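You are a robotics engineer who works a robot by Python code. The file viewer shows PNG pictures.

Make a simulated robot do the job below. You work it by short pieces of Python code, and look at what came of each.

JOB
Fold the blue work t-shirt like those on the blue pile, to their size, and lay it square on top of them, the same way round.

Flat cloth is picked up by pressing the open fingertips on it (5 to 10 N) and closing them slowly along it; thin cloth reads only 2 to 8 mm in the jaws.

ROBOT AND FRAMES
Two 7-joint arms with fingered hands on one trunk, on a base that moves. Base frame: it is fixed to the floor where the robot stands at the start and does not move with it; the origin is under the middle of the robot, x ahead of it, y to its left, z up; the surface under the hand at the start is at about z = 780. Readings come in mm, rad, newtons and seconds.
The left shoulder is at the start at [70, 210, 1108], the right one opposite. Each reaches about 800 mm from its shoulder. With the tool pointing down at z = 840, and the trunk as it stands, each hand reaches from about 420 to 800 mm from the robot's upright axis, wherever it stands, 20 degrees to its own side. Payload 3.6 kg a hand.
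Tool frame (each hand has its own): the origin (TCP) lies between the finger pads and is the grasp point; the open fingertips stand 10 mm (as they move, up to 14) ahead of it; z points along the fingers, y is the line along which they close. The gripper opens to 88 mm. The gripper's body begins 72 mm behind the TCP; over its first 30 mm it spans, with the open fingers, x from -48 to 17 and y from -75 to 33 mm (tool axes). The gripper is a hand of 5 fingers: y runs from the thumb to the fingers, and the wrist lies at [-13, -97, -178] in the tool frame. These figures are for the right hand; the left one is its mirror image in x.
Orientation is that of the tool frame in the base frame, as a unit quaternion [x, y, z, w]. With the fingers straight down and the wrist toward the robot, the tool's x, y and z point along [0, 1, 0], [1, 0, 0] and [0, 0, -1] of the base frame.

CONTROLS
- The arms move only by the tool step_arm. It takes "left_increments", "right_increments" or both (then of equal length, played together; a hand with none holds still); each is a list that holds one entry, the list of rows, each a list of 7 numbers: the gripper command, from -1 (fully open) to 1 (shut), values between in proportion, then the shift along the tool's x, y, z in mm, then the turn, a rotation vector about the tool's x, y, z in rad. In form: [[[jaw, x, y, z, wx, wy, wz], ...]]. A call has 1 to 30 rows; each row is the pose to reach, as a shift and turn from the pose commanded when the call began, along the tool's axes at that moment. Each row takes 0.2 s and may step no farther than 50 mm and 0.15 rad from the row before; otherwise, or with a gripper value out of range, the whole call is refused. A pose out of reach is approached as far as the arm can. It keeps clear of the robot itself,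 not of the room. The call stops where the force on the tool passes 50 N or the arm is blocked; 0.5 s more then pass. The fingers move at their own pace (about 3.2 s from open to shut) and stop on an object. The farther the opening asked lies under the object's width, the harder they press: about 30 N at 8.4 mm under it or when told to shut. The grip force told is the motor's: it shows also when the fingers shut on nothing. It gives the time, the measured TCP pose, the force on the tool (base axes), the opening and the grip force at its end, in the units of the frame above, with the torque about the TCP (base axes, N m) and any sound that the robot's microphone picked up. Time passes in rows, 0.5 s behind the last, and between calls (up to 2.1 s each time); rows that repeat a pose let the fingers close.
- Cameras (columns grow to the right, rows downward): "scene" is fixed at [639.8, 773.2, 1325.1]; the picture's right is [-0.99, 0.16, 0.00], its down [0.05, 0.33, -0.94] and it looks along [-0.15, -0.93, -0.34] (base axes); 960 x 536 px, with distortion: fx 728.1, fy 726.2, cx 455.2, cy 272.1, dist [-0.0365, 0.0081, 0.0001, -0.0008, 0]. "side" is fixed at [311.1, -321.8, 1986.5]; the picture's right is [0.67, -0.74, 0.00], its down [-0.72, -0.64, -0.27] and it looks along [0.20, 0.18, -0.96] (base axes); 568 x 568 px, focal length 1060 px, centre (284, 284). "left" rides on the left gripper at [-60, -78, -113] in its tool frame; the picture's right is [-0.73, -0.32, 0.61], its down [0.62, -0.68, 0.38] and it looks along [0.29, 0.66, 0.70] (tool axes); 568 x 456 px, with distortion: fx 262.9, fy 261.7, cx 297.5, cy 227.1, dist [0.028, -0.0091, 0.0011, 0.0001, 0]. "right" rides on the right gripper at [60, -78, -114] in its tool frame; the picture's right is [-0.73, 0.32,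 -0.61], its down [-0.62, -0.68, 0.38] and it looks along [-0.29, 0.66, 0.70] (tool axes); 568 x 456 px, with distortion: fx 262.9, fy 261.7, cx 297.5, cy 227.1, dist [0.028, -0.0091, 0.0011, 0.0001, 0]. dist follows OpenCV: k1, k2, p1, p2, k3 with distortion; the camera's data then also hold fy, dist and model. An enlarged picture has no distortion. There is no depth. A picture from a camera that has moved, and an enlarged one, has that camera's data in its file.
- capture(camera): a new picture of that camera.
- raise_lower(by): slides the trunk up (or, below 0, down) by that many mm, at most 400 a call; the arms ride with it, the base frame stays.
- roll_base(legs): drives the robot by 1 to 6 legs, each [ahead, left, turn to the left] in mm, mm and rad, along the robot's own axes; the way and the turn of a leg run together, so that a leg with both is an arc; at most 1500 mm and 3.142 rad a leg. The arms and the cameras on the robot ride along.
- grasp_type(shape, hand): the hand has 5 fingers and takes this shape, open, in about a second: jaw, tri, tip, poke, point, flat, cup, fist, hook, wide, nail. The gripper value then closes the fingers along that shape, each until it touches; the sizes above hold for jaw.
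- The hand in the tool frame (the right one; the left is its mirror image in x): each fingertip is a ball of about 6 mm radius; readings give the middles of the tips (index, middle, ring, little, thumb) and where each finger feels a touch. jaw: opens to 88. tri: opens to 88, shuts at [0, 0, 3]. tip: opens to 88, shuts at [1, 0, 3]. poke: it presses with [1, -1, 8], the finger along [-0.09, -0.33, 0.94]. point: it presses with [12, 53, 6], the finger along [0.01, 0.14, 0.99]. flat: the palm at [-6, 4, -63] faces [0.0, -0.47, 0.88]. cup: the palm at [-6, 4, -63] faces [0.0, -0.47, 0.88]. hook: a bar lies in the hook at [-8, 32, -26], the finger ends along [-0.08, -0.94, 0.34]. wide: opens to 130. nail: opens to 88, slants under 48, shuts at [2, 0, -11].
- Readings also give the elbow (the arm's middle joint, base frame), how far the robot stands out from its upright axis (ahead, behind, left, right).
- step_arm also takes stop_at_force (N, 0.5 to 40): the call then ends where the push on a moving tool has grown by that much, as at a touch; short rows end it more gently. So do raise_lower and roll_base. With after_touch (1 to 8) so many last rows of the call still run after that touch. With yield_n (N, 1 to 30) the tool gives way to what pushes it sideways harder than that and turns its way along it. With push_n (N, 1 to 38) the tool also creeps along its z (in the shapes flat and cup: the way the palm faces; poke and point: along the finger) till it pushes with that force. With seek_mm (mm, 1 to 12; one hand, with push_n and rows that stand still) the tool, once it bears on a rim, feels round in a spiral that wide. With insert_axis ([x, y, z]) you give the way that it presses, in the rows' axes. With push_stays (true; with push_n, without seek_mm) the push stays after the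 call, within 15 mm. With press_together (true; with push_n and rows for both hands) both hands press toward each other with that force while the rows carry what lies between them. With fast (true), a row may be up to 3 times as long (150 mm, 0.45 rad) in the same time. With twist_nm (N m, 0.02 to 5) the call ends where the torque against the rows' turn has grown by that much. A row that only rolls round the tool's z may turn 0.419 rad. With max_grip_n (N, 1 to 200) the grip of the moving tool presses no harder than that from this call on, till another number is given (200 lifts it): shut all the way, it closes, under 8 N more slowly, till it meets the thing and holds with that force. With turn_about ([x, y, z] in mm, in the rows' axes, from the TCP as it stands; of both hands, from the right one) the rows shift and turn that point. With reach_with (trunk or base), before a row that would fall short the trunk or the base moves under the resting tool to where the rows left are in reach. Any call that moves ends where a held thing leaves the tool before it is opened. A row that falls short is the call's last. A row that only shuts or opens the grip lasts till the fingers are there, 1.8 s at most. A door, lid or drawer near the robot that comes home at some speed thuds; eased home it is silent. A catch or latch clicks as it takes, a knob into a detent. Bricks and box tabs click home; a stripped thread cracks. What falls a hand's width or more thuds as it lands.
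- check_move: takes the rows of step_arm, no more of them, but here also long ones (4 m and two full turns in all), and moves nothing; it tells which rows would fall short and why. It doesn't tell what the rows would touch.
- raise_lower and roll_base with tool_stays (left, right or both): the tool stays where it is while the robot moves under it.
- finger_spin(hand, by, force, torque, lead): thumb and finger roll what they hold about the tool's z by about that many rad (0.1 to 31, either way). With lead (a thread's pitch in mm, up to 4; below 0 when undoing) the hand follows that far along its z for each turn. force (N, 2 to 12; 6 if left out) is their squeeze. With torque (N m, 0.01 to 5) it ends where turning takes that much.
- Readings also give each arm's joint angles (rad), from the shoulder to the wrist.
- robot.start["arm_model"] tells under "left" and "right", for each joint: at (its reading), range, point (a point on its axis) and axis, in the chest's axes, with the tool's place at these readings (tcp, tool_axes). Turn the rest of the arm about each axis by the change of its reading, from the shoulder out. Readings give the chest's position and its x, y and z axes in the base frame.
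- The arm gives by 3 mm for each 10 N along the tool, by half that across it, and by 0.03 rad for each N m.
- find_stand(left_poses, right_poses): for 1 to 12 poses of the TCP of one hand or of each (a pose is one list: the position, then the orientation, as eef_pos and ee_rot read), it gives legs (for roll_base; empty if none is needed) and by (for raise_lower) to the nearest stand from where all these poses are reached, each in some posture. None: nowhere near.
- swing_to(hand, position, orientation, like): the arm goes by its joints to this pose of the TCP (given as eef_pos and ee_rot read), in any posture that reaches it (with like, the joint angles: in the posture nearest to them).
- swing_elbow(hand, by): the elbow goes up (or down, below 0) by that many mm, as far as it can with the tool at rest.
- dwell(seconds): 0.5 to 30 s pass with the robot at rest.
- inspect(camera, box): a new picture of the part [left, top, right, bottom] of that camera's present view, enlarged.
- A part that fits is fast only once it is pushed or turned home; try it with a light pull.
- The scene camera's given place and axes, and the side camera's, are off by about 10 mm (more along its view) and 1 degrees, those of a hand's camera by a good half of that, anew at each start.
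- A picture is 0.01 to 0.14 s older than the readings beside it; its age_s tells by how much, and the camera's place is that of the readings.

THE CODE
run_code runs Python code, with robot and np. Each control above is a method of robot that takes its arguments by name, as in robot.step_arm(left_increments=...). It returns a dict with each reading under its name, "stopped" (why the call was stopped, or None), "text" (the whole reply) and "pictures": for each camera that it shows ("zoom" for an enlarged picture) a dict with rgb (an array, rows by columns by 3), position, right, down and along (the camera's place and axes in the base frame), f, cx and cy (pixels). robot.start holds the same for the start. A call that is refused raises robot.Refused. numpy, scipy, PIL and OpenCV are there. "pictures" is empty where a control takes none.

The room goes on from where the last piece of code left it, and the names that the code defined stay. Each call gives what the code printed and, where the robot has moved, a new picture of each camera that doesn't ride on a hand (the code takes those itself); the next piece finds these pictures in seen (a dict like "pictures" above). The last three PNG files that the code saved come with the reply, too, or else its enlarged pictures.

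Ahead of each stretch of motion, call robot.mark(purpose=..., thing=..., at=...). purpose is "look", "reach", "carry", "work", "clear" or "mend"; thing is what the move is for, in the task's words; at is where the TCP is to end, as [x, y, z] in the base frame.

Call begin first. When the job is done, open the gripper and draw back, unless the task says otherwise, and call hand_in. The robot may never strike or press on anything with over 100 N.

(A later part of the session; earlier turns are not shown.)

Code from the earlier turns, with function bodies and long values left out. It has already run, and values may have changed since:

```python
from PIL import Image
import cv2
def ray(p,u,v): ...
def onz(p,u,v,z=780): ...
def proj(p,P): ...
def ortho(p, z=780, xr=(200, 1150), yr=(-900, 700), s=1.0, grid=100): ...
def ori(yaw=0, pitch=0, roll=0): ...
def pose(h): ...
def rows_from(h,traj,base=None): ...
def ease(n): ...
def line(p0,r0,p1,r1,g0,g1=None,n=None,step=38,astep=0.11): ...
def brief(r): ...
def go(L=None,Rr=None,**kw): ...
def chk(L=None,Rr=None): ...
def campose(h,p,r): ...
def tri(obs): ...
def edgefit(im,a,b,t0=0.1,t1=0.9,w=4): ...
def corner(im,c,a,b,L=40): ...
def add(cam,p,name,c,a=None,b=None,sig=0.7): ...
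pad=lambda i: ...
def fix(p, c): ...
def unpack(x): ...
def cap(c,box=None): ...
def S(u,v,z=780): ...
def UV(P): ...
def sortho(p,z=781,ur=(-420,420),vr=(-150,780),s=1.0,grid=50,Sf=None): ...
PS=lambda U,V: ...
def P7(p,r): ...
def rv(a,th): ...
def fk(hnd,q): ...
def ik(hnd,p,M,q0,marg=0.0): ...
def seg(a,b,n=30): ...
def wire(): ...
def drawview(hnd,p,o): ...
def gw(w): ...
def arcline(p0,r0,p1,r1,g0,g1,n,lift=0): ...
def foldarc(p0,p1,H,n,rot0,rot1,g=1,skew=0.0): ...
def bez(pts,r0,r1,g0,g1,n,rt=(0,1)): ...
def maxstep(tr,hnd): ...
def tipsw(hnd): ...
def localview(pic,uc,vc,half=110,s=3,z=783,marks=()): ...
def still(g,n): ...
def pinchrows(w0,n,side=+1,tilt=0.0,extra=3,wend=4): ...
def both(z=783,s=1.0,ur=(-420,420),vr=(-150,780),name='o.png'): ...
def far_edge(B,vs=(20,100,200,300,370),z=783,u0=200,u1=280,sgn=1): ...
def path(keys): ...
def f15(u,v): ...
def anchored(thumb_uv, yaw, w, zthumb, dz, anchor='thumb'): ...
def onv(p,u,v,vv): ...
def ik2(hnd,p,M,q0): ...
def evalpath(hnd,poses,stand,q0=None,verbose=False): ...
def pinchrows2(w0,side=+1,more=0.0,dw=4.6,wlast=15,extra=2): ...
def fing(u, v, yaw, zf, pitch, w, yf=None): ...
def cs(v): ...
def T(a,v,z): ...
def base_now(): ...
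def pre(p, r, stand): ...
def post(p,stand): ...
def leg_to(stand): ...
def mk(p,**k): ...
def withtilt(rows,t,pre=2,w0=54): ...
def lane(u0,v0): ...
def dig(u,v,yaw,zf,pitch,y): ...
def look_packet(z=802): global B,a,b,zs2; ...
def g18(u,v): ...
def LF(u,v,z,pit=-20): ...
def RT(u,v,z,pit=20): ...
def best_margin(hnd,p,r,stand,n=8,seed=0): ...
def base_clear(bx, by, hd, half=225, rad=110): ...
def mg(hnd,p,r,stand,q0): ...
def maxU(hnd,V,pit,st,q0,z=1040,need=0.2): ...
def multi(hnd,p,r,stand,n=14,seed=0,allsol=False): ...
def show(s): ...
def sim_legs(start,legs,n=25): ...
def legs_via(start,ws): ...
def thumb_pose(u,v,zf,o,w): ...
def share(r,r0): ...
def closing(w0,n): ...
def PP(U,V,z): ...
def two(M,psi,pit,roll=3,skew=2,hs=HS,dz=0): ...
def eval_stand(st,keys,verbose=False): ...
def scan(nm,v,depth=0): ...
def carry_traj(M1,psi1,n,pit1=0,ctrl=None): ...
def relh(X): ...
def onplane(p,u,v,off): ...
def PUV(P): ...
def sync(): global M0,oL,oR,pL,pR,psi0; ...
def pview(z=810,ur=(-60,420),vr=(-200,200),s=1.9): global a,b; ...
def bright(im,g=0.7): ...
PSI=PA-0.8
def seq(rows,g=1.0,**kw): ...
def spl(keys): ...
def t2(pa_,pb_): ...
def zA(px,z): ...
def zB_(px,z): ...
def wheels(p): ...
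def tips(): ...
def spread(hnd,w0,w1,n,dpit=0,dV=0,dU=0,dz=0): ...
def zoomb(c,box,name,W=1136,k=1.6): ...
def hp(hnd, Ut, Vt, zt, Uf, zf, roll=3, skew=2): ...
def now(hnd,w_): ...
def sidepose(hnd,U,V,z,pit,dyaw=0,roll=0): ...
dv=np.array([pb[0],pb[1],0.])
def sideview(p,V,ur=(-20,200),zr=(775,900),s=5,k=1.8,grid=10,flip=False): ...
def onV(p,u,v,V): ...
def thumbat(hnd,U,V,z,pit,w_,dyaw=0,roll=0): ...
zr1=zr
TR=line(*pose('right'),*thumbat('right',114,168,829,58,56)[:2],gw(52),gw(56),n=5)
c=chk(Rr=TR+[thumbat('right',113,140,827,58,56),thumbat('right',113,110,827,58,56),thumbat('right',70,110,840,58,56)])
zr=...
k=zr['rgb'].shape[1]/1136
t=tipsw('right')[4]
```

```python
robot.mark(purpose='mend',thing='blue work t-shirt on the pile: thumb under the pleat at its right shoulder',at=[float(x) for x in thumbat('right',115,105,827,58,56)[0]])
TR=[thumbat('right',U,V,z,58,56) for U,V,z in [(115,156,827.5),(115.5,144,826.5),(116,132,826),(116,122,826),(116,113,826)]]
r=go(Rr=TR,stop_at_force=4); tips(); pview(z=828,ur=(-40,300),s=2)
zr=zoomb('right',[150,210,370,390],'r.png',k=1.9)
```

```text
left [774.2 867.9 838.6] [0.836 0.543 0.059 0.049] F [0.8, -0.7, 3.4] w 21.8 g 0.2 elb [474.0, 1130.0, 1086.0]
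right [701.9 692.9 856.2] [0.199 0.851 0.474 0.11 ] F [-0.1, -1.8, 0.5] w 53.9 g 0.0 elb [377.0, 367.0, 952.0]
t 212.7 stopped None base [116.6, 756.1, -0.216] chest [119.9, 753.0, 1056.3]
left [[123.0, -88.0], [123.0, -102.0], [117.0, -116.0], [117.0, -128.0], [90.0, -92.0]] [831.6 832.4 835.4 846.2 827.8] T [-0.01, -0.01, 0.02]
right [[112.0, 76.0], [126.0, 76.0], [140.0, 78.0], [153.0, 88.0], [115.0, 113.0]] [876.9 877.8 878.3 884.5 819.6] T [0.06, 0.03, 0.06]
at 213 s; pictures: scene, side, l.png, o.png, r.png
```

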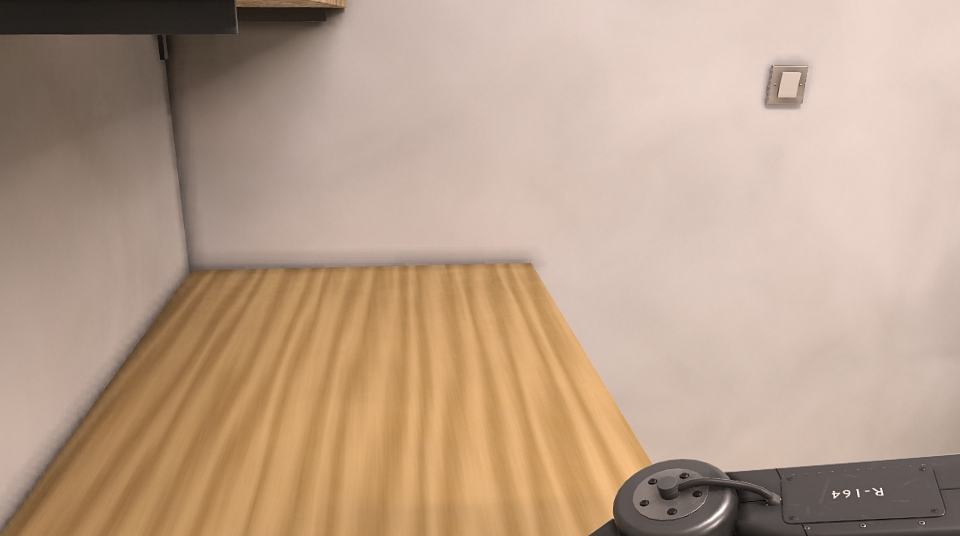

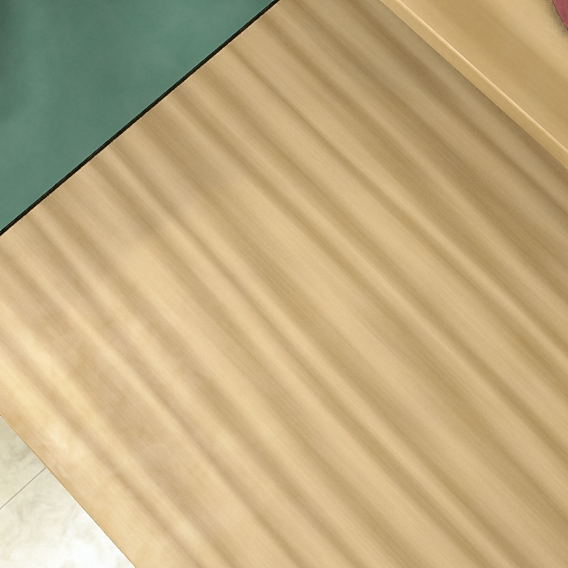

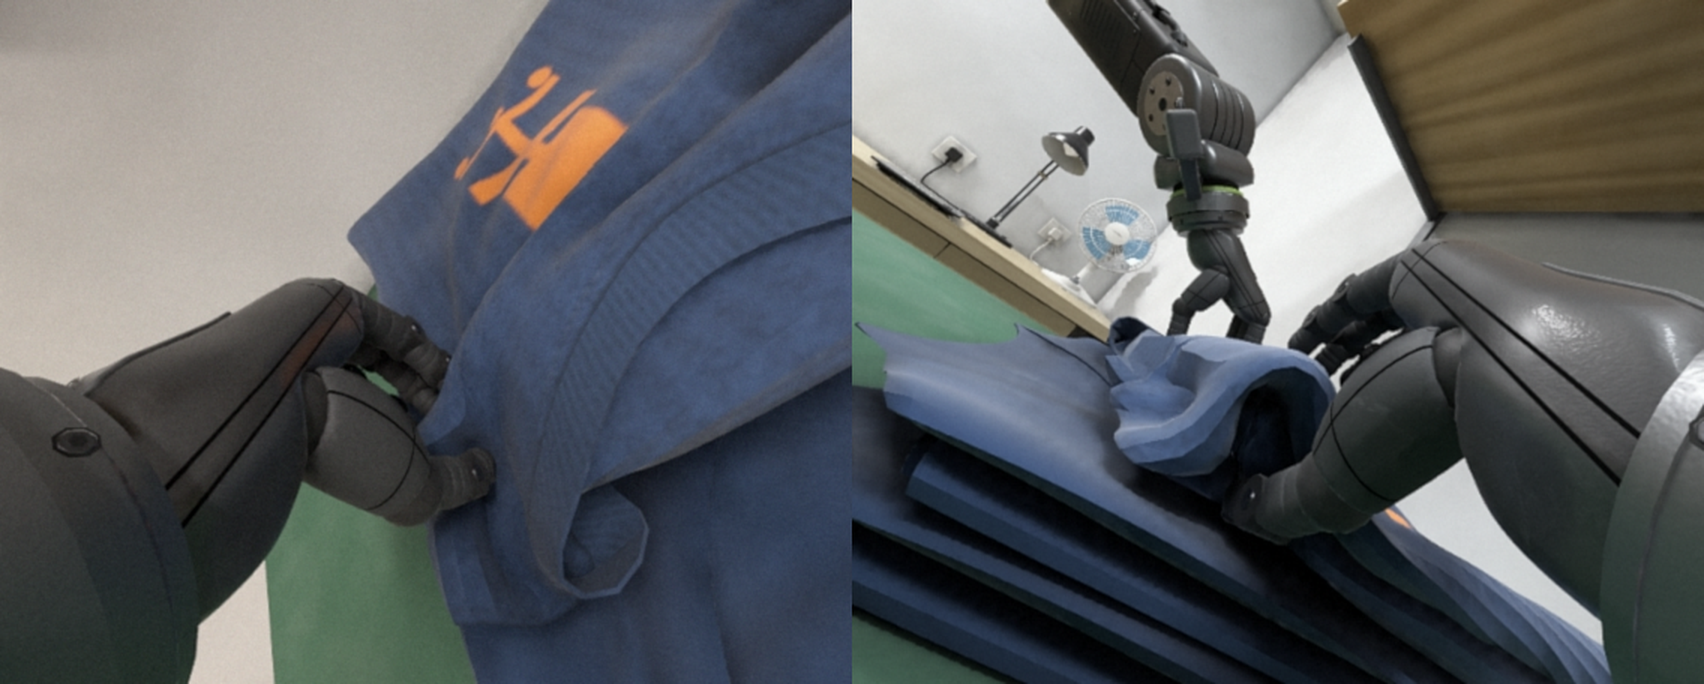

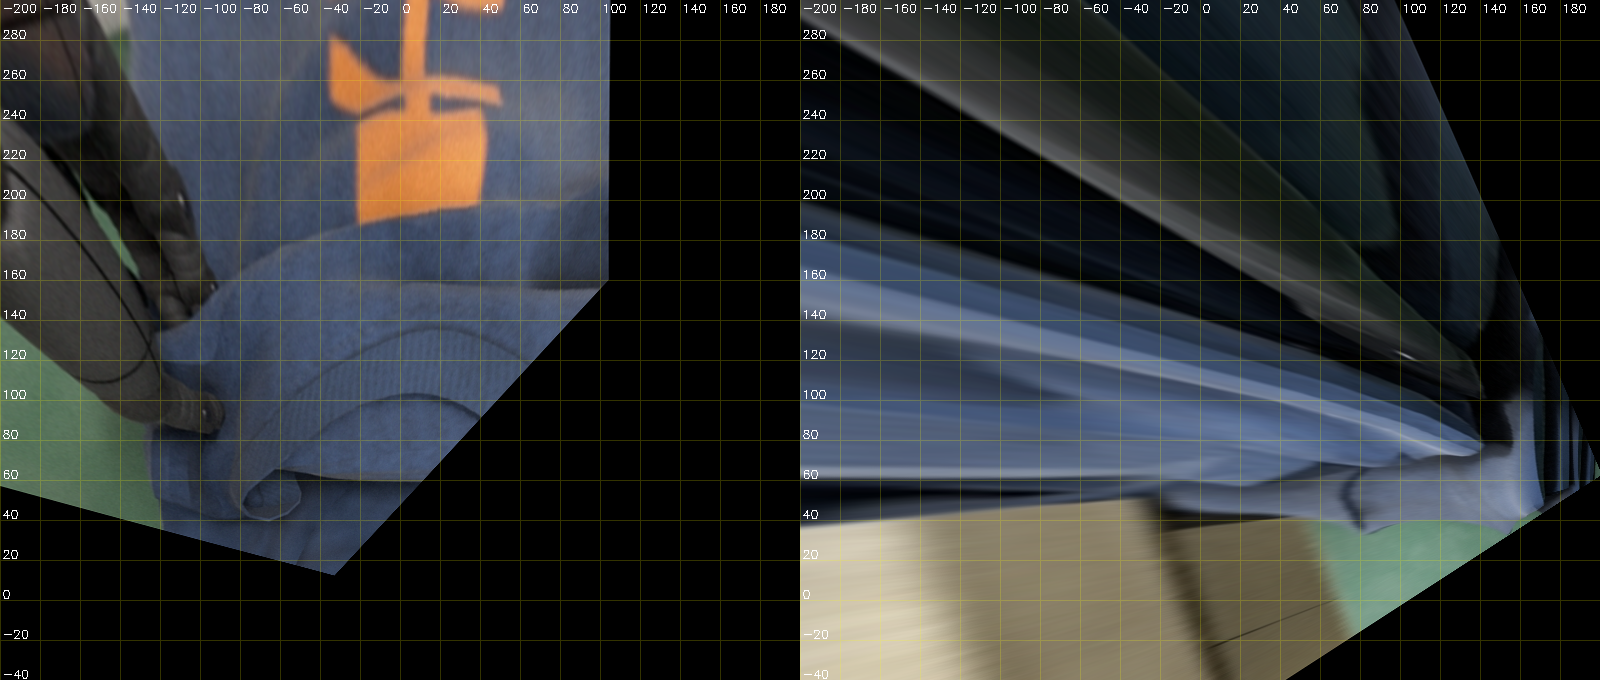

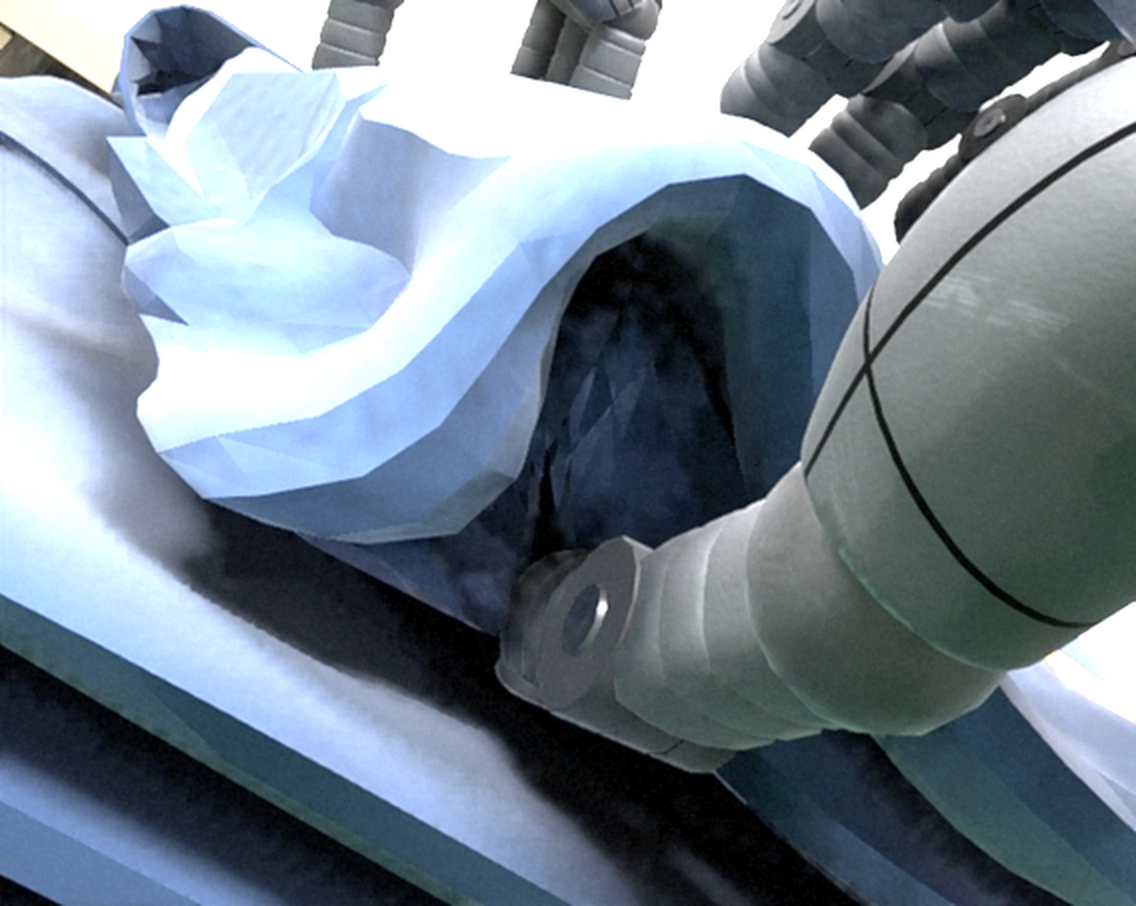

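```python
z=cap('right',[235,255,315,350]); im=z['rgb'].astype(np.float32)
im=cv2.GaussianBlur(im,(0,0),1.2); im=(255*np.clip(im/255*5,0,1)**0.75).astype(np.uint8); Image.fromarray(im).resize((1136,int(1136*im.shape[0]/im.shape[1])),Image.LANCZOS).save('z.png')
for nm,px in [('hem foot corner',(500,635)),('crease',(548,500)),('hem foot end',(300,537)),('arch in top',(745,177))]:
    print(nm,[onV(zr,px[0]*k,px[1]*k,V).tolist() for V in (100,108,116,124,140)])
```

```text
hem foot corner [[116.8, 100.0, 820.1], [113.3, 108.0, 822.1], [109.9, 116.0, 824.0], [106.5, 124.0, 826.0], [99.7, 140.0, 830.0]]
crease [[112.3, 100.0, 833.0], [109.2, 108.0, 834.2], [106.1, 116.0, 835.3], [102.9, 124.0, 836.5], [96.7, 140.0, 838.9]]
hem foot end [[94.8, 100.0, 817.8], [92.8, 108.0, 820.0], [90.8, 116.0, 822.1], [88.7, 124.0, 824.2], [84.6, 140.0, 828.5]]
arch in top [[108.5, 100.0, 870.1], [105.6, 108.0, 869.0], [102.7, 116.0, 867.9], [99.8, 124.0, 866.7], [94.0, 140.0, 864.4]]
at 213 s; pictures: z.png
```

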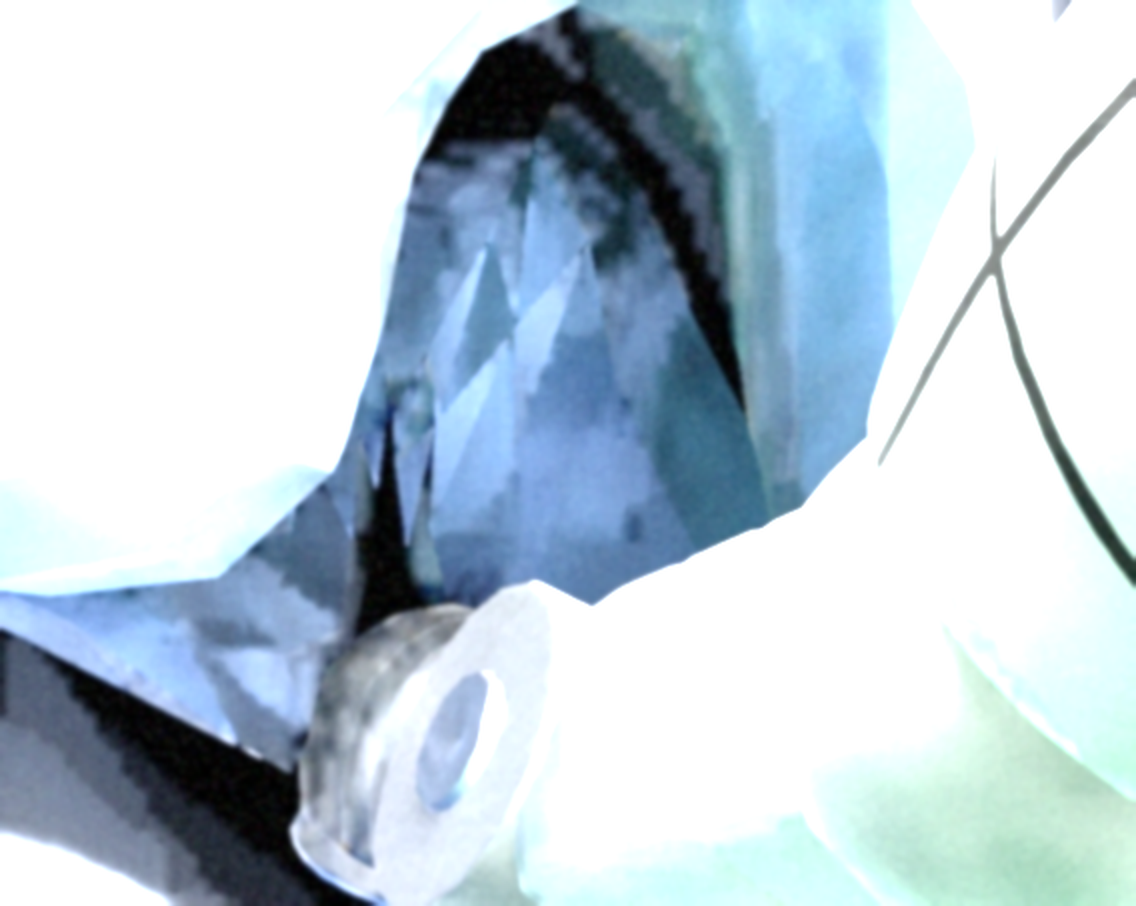

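```python
TR=[thumbat('right',U,V,z,58,54) for U,V,z in [(115.5,106,826),(114,99,828),(112,97,832)]]
r=go(Rr=TR,stop_at_force=4); tips(); pview(z=828,ur=(-40,300),s=2)
zr=zoomb('right',[150,210,370,390],'r.png',k=2.6)
z=cap('right',[225,255,305,350]); im=z['rgb'].astype(np.float32)
im=cv2.GaussianBlur(im,(0,0),1.2); im=(255*np.clip(im/255*5,0,1)**0.75).astype(np.uint8); Image.fromarray(im).resize((1136,int(1136*im.shape[0]/im.shape[1])),Image.LANCZOS).save('o.png')
```

```text
left [774.2 867.9 838.7] [0.836 0.543 0.059 0.049] F [0.7, -1.1, 4.2] w 21.8 g 0.4 elb [474.0, 1130.0, 1086.0]
right [704.6 707.7 861.1] [0.195 0.853 0.471 0.111] F [0.8, -1.8, -0.9] w 55.9 g 0.1 elb [384.0, 375.0, 954.0]
t 214.1 stopped None base [116.6, 756.1, -0.216] chest [120.0, 753.0, 1056.3]
left [[123.0, -88.0], [123.0, -102.0], [117.0, -116.0], [117.0, -128.0], [90.0, -92.0]] [831.7 832.5 835.5 846.3 827.9] T [0.05, 0.01, 0.04]
right [[107.0, 61.0], [122.0, 62.0], [136.0, 63.0], [148.0, 72.0], [113.0, 98.0]] [881.6 881.5 883.3 889.9 824.4] T [0.14, 0.0, 0.14]
at 214 s; pictures: scene, side, l.png, r.png, o.png
```

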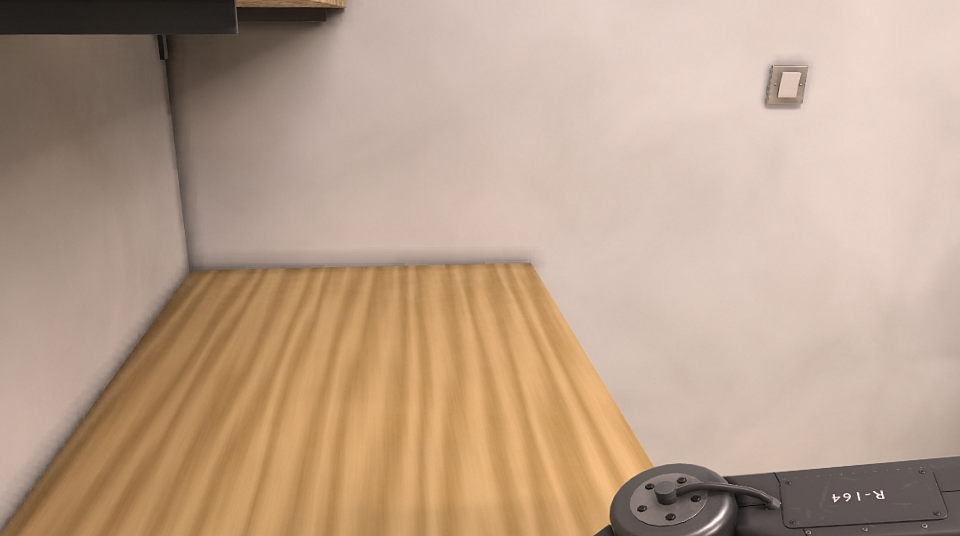

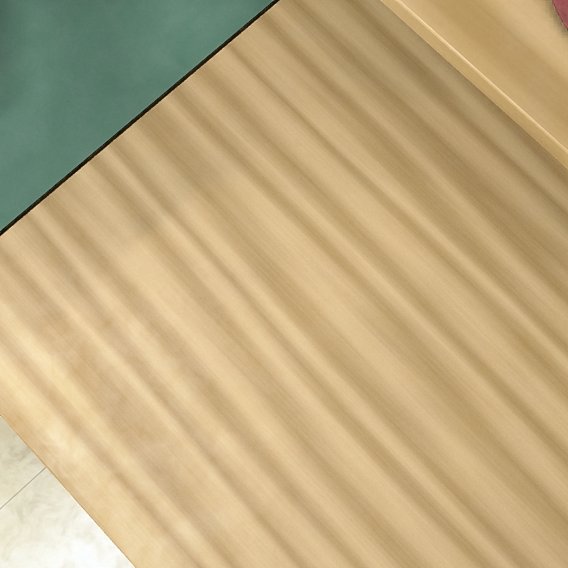

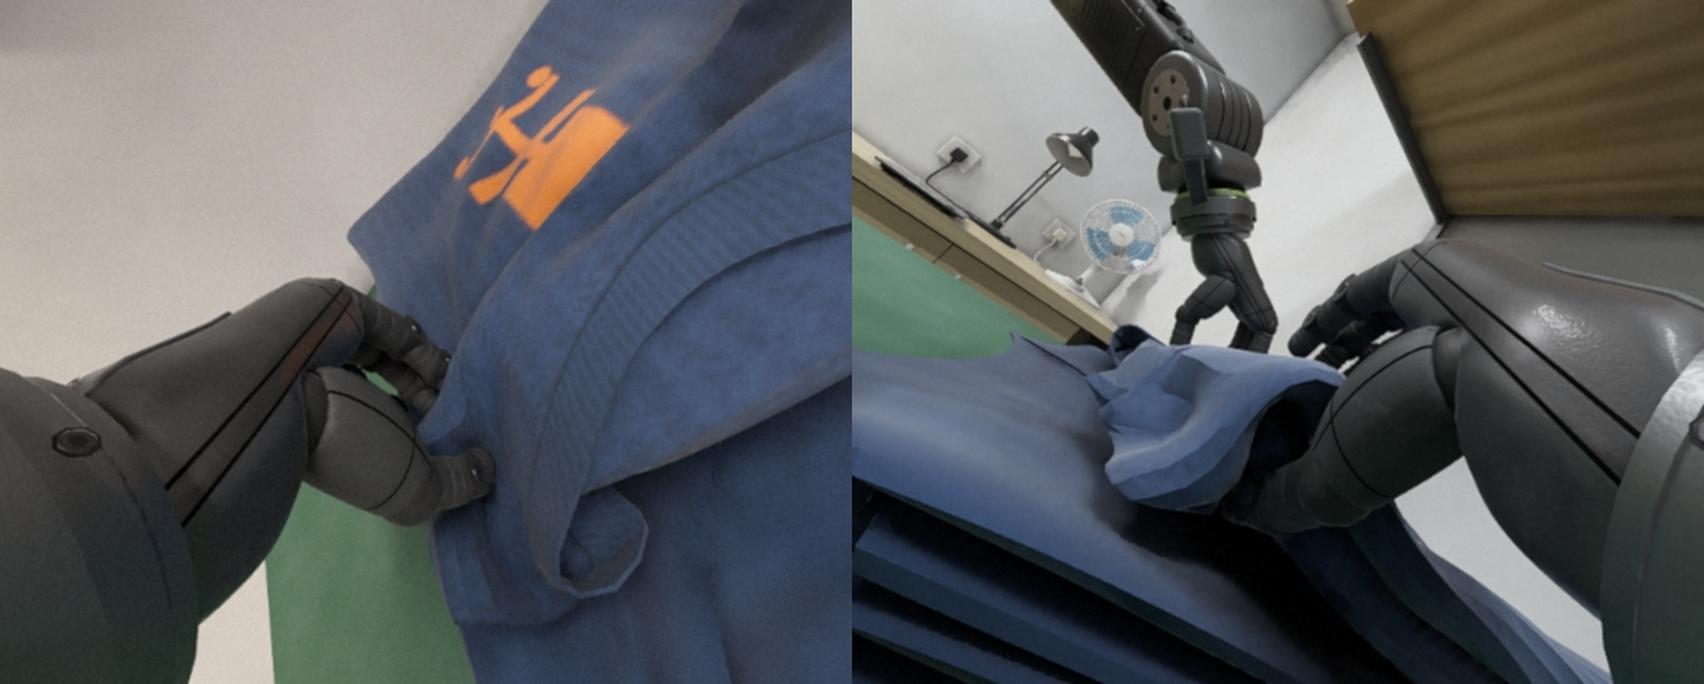

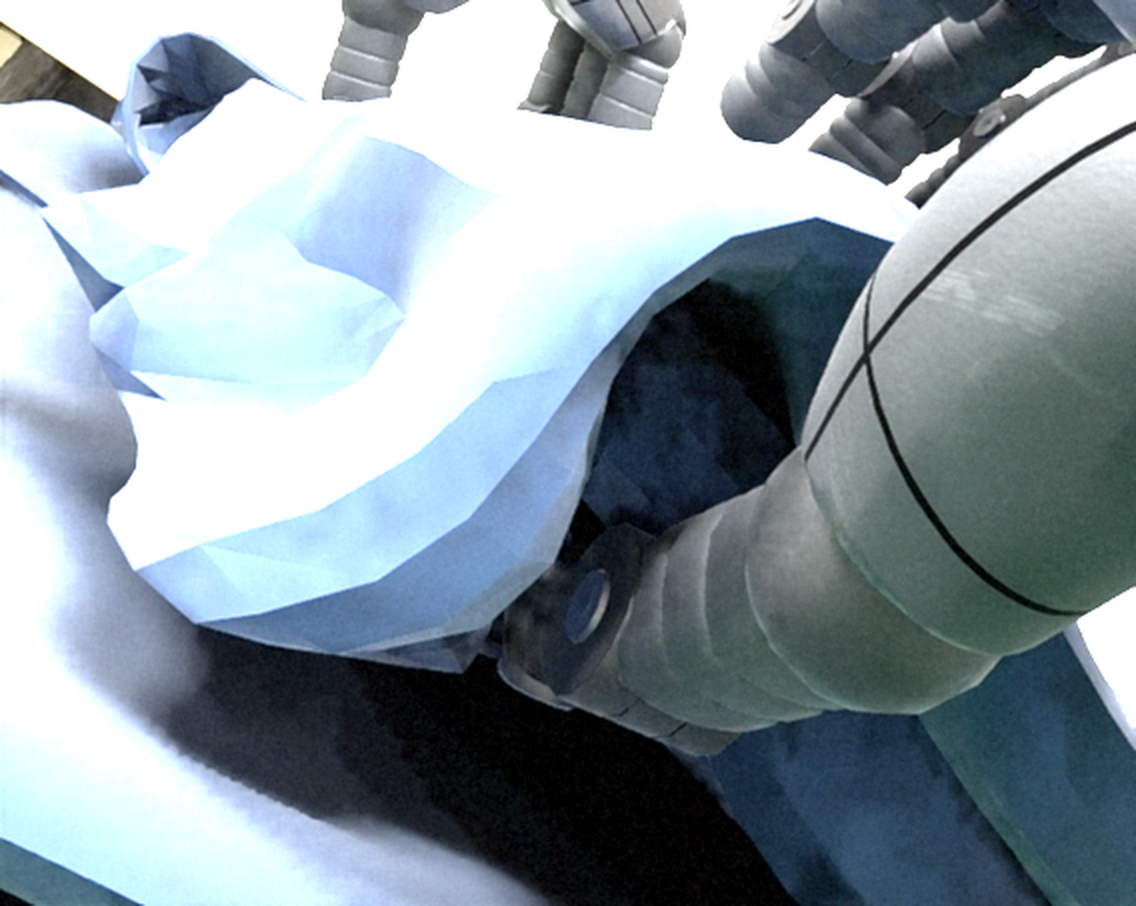

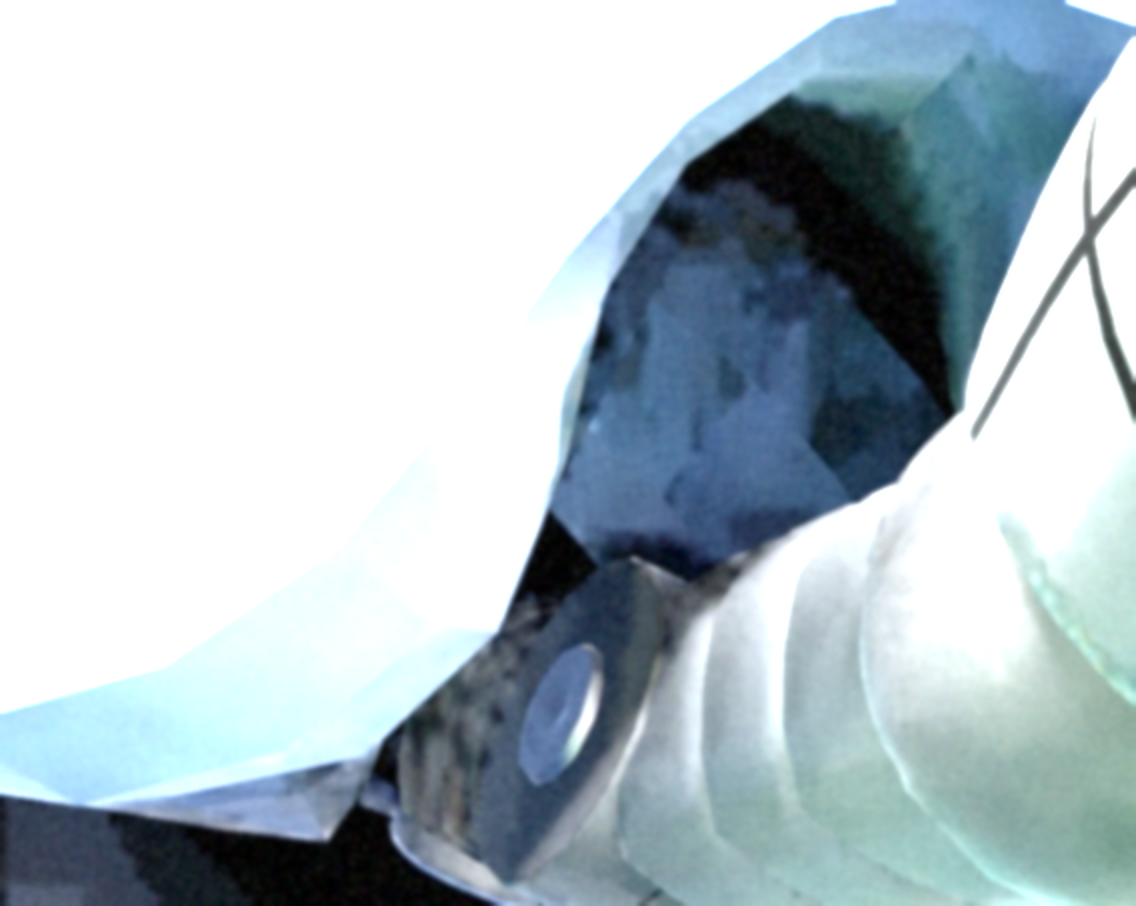

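```python
robot.mark(purpose='mend',thing='blue work t-shirt on the pile: sweep the pleat out toward the collar',at=[float(x) for x in thumbat('right',55,95,842,62,54)[0]])
TR=[thumbat('right',U,V,z,pt,54) for U,V,z,pt in [(110,94,837,60),(107,92,844,62),(103,91,850,64),(97,91,854,65),(90,91,855,65)]]
r=go(Rr=TR); tips(); pview(z=828,ur=(-40,300),s=2)
zr=zoomb('right',[130,190,380,400],'r.png',k=2.2)
```

```text
left [774.2 867.9 838.8] [0.836 0.543 0.059 0.049] F [0.6, -0.7, 4.0] w 21.8 g 0.1 elb [474.0, 1130.0, 1086.0]
right [685.8 719.8 886.5] [0.191 0.821 0.524 0.12 ] F [0.4, -1.5, -1.0] w 55.9 g 0.1 elb [370.0, 369.1, 934.0]
t 215.6 stopped None base [116.6, 756.1, -0.216] chest [119.9, 753.0, 1056.3]
left [[123.0, -88.0], [123.0, -102.0], [117.0, -116.0], [117.0, -128.0], [90.0, -92.0]] [831.8 832.6 835.6 846.4 828. ] T [0.01, -0.01, 0.04]
right [[86.0, 62.0], [100.0, 62.0], [114.0, 64.0], [126.0, 74.0], [91.0, 91.0]] [909.4 909.1 910.6 916.  848. ] T [0.11, 0.0, 0.05]
at 216 s; pictures: scene, side, l.png, o.png, r.png
```

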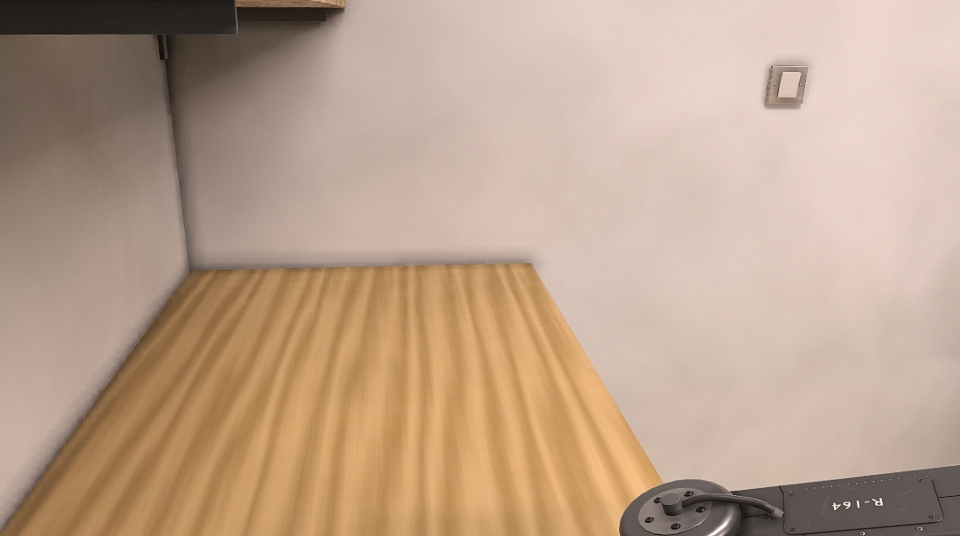

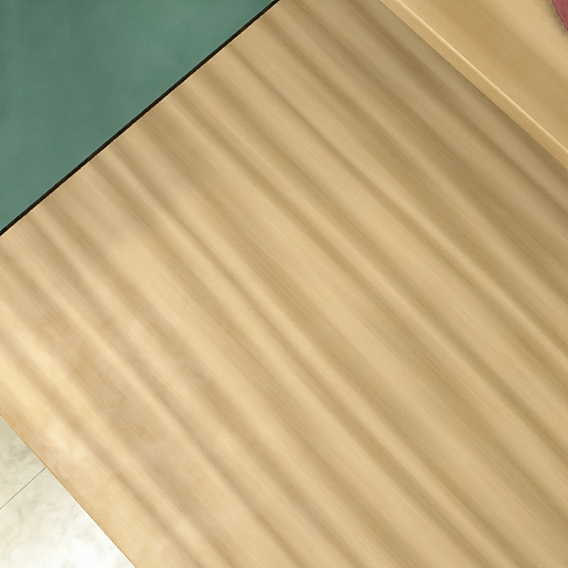

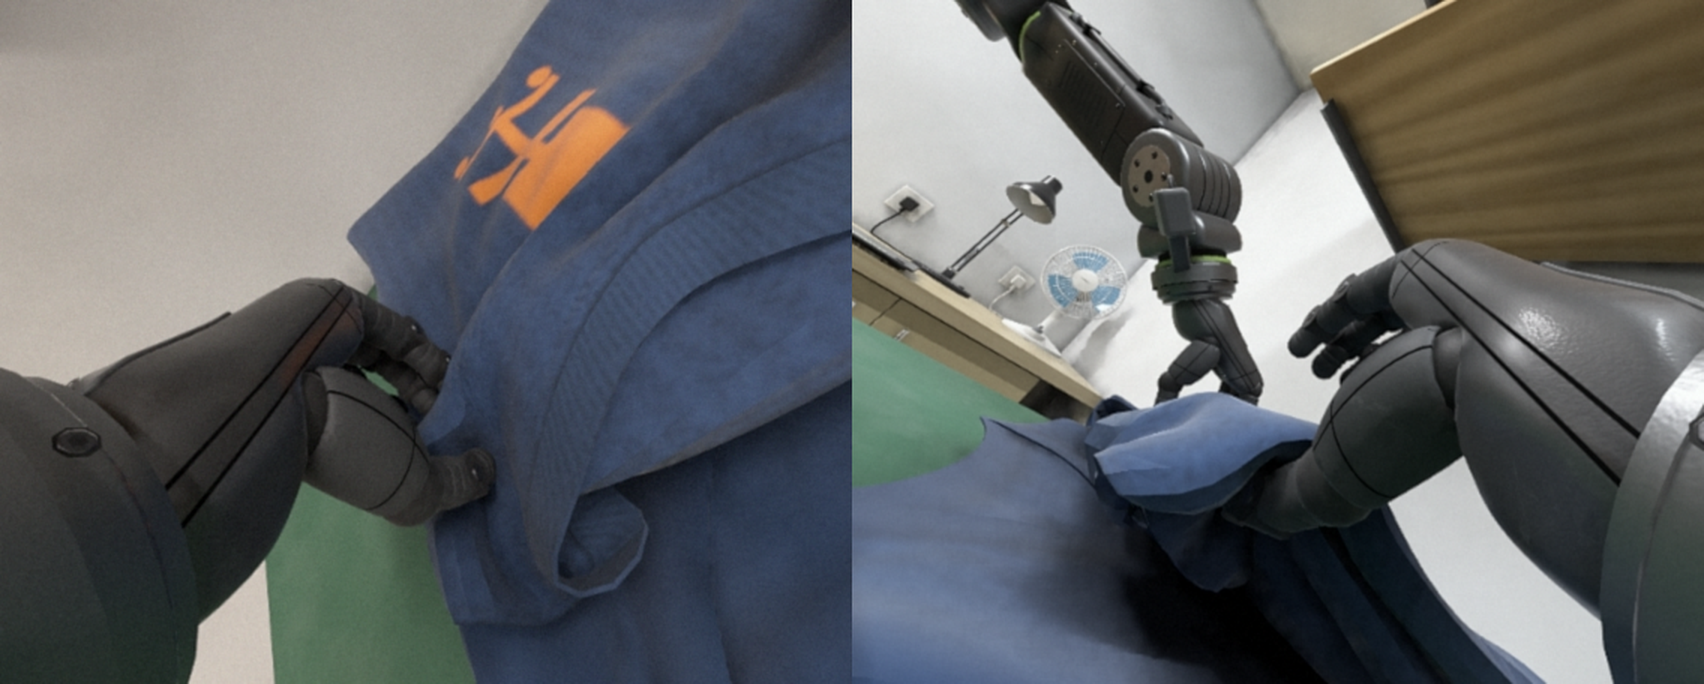

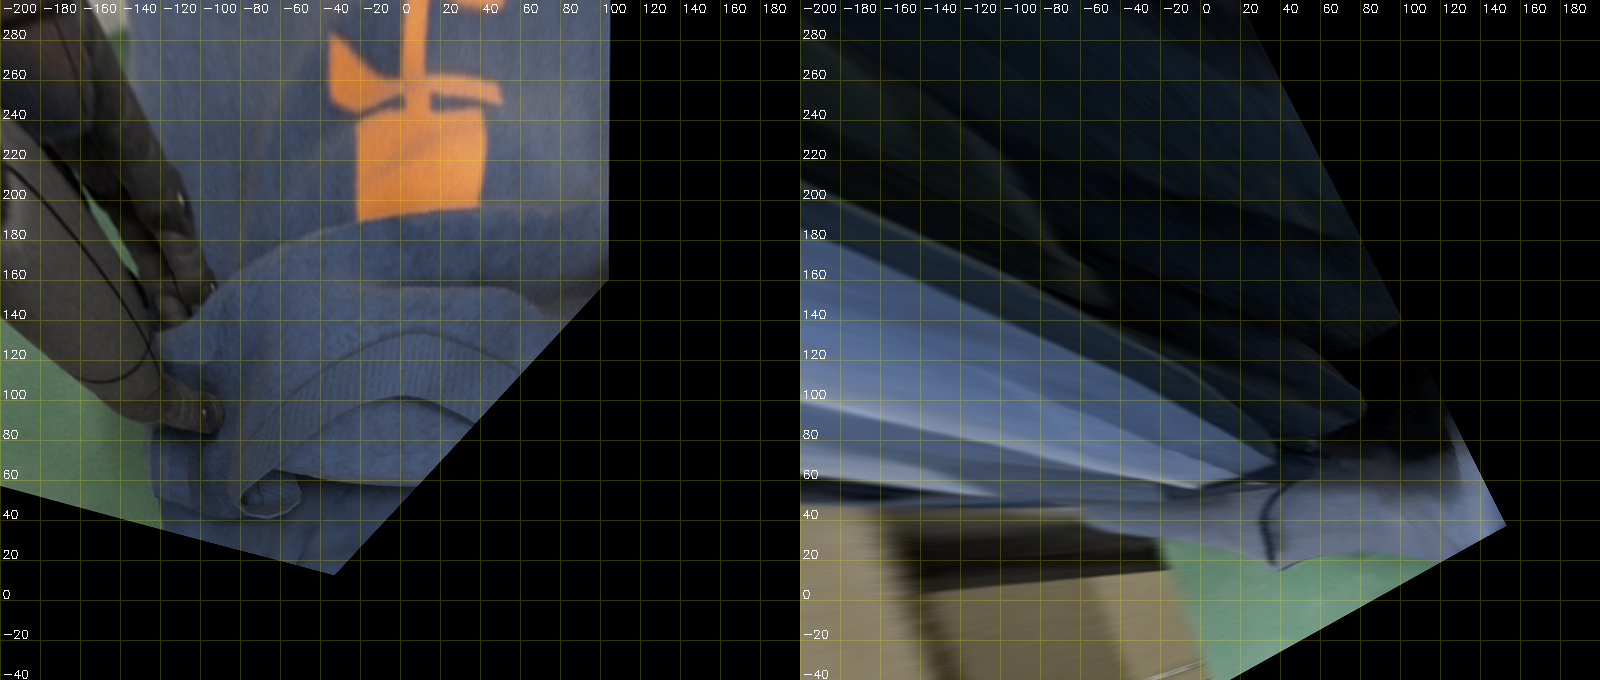

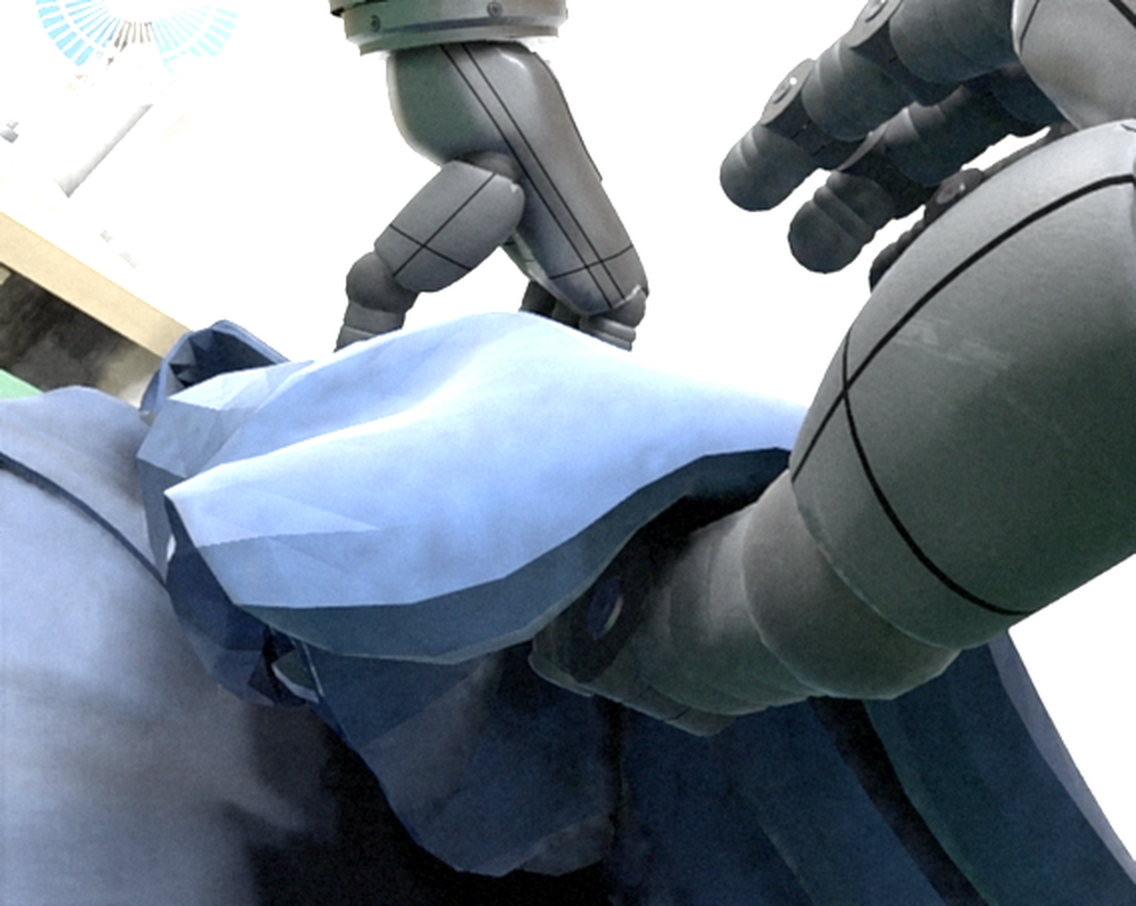

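```python
k=zr['rgb'].shape[1]/1136
for nm,px in [('heel',(490,875)),('crease low',(610,850)),('crease up',(608,715)),('hem edge',(300,670)),('top corner',(168,492)),('top edge',(240,605))]:
    print(nm,[onV(zr,px[0]*k,px[1]*k,V).tolist() for V in (80,90,100,110,125)])
z=cap('right',[170,280,350,440])
Image.fromarray(sideview(z,100,ur=(30,170),zr=(805,885),s=9,k=4.5)).save('o.png')
im=z['rgb'].astype(np.float32); im=cv2.GaussianBlur(im,(0,0),0.8); im=(255*np.clip(im/255*4.5,0,1)**0.75).astype(np.uint8); Image.fromarray(im).resize((1136,int(1136*im.shape[0]/im.shape[1])),Image.LANCZOS).save('z.png')
print(PUV(z['position']),z['position'][2])
```

```text
heel [[101.6, 80.0, 827.6], [96.6, 90.0, 830.7], [91.5, 100.0, 833.7], [86.4, 110.0, 836.7], [78.8, 125.0, 841.2]]
crease low [[112.7, 80.0, 835.6], [106.8, 90.0, 838.0], [100.9, 100.0, 840.4], [95.0, 110.0, 842.8], [86.1, 125.0, 846.4]]
crease up [[103.3, 80.0, 847.4], [98.1, 90.0, 848.9], [92.9, 100.0, 850.4], [87.7, 110.0, 851.9], [80.0, 125.0, 854.1]]
hem edge [[70.6, 80.0, 835.5], [67.9, 90.0, 837.9], [65.3, 100.0, 840.4], [62.6, 110.0, 842.8], [58.6, 125.0, 846.4]]
top corner [[48.8, 80.0, 843.2], [47.8, 90.0, 845.1], [46.9, 100.0, 846.9], [45.9, 110.0, 848.7], [44.4, 125.0, 851.4]]
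top edge [[61.5, 80.0, 837.9], [59.5, 90.0, 840.1], [57.6, 100.0, 842.3], [55.6, 110.0, 844.6], [52.7, 125.0, 847.9]]
[ 36.24221916 209.18741497] 866.6825355448037
at 216 s; pictures: o.png, z.png
```

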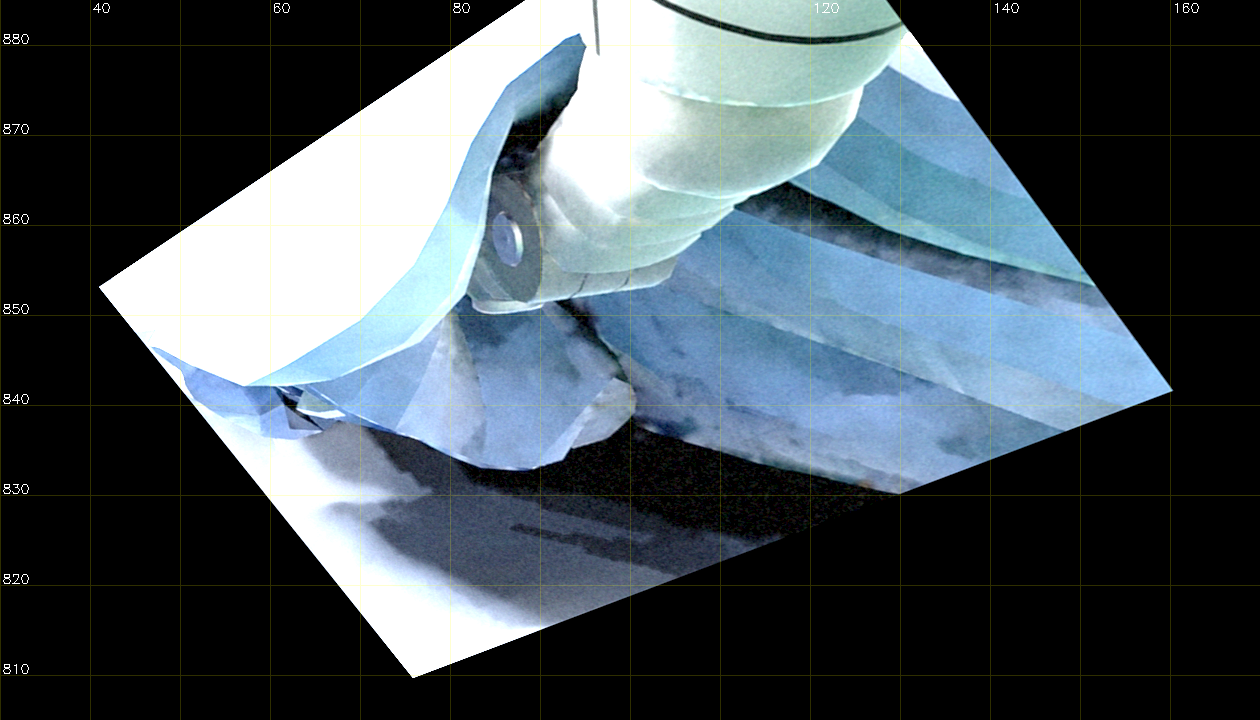

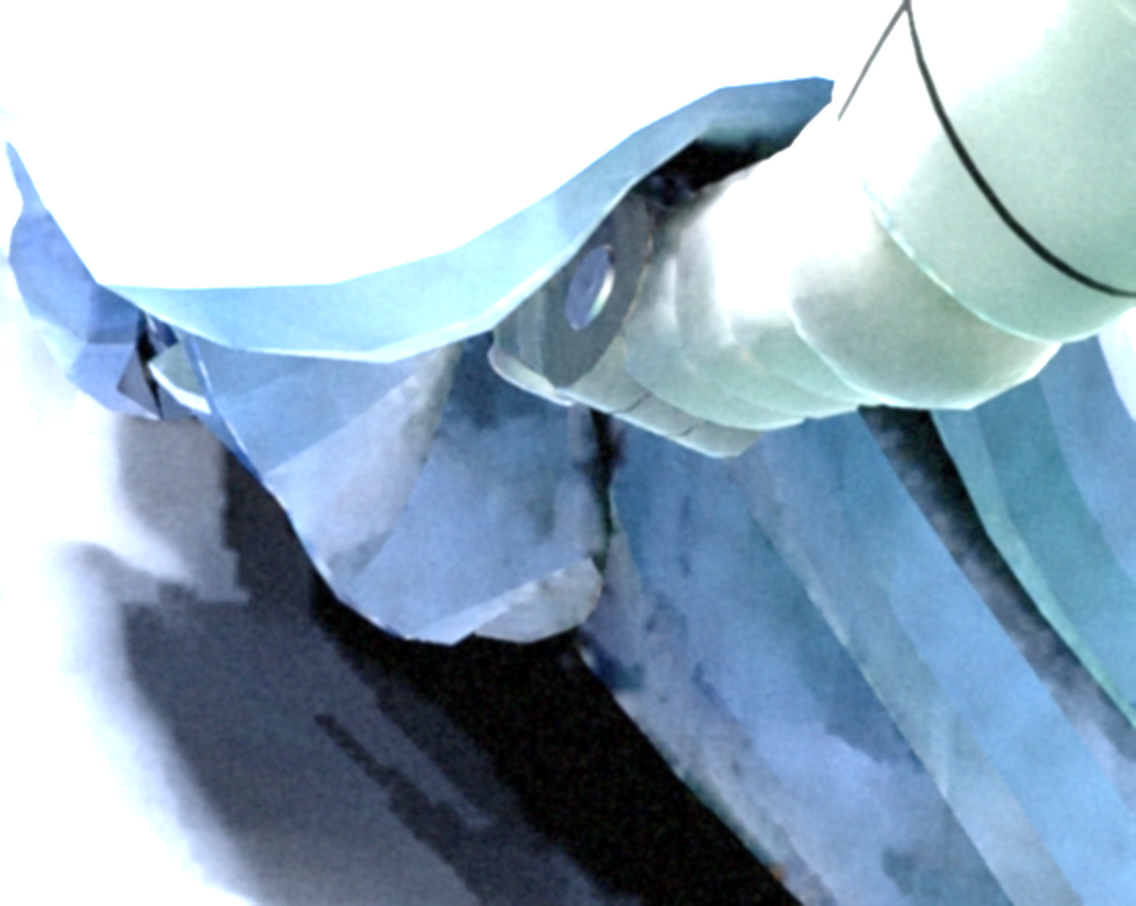

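```python
TR=[thumbat('right',U,V,z,65,w_) for U,V,z,w_ in [(85,91,855,52),(80,91,854,47),(79,91,854,42),(79,91,854,37),(79,91,854,32),(79,91,854,27),(79,91,854,22),(79,91,854,17),(79,91,854,12)]]
p,o,g=thumbat('right',79,91,854,65,6); TR+=[(p,o,1.0)]*3
r=go(Rr=TR,max_grip_n=10); tips(); pview(z=828,ur=(-40,300),s=2)
zr=zoomb('right',[130,190,380,400],'r.png',k=2.4)
```

```text
left [774.2 867.9 838.8] [0.836 0.543 0.059 0.049] F [0.6, -0.8, 4.1] w 21.8 g 0.4 elb [474.0, 1130.0, 1086.0]
right [670.5 715.3 863.4] [0.189 0.821 0.524 0.124] F [0.7, -1.5, 0.2] w 9.0 g 9.9 elb [358.0, 364.0, 919.0]
t 219.1 stopped None base [116.6, 756.1, -0.216] chest [119.9, 753.0, 1056.3]
left [[123.0, -88.0], [123.0, -102.0], [117.0, -116.0], [117.0, -128.0], [90.0, -92.0]] [831.8 832.6 835.6 846.4 828. ] T [0.02, 0.0, 0.05]
right [[73.0, 83.0], [89.0, 84.0], [101.0, 88.0], [114.0, 96.0], [78.0, 92.0]] [865.  863.9 863.6 868.1 848.6] T [0.0, 0.07, 0.11]
at 219 s; pictures: scene, side, l.png, o.png, r.png
```

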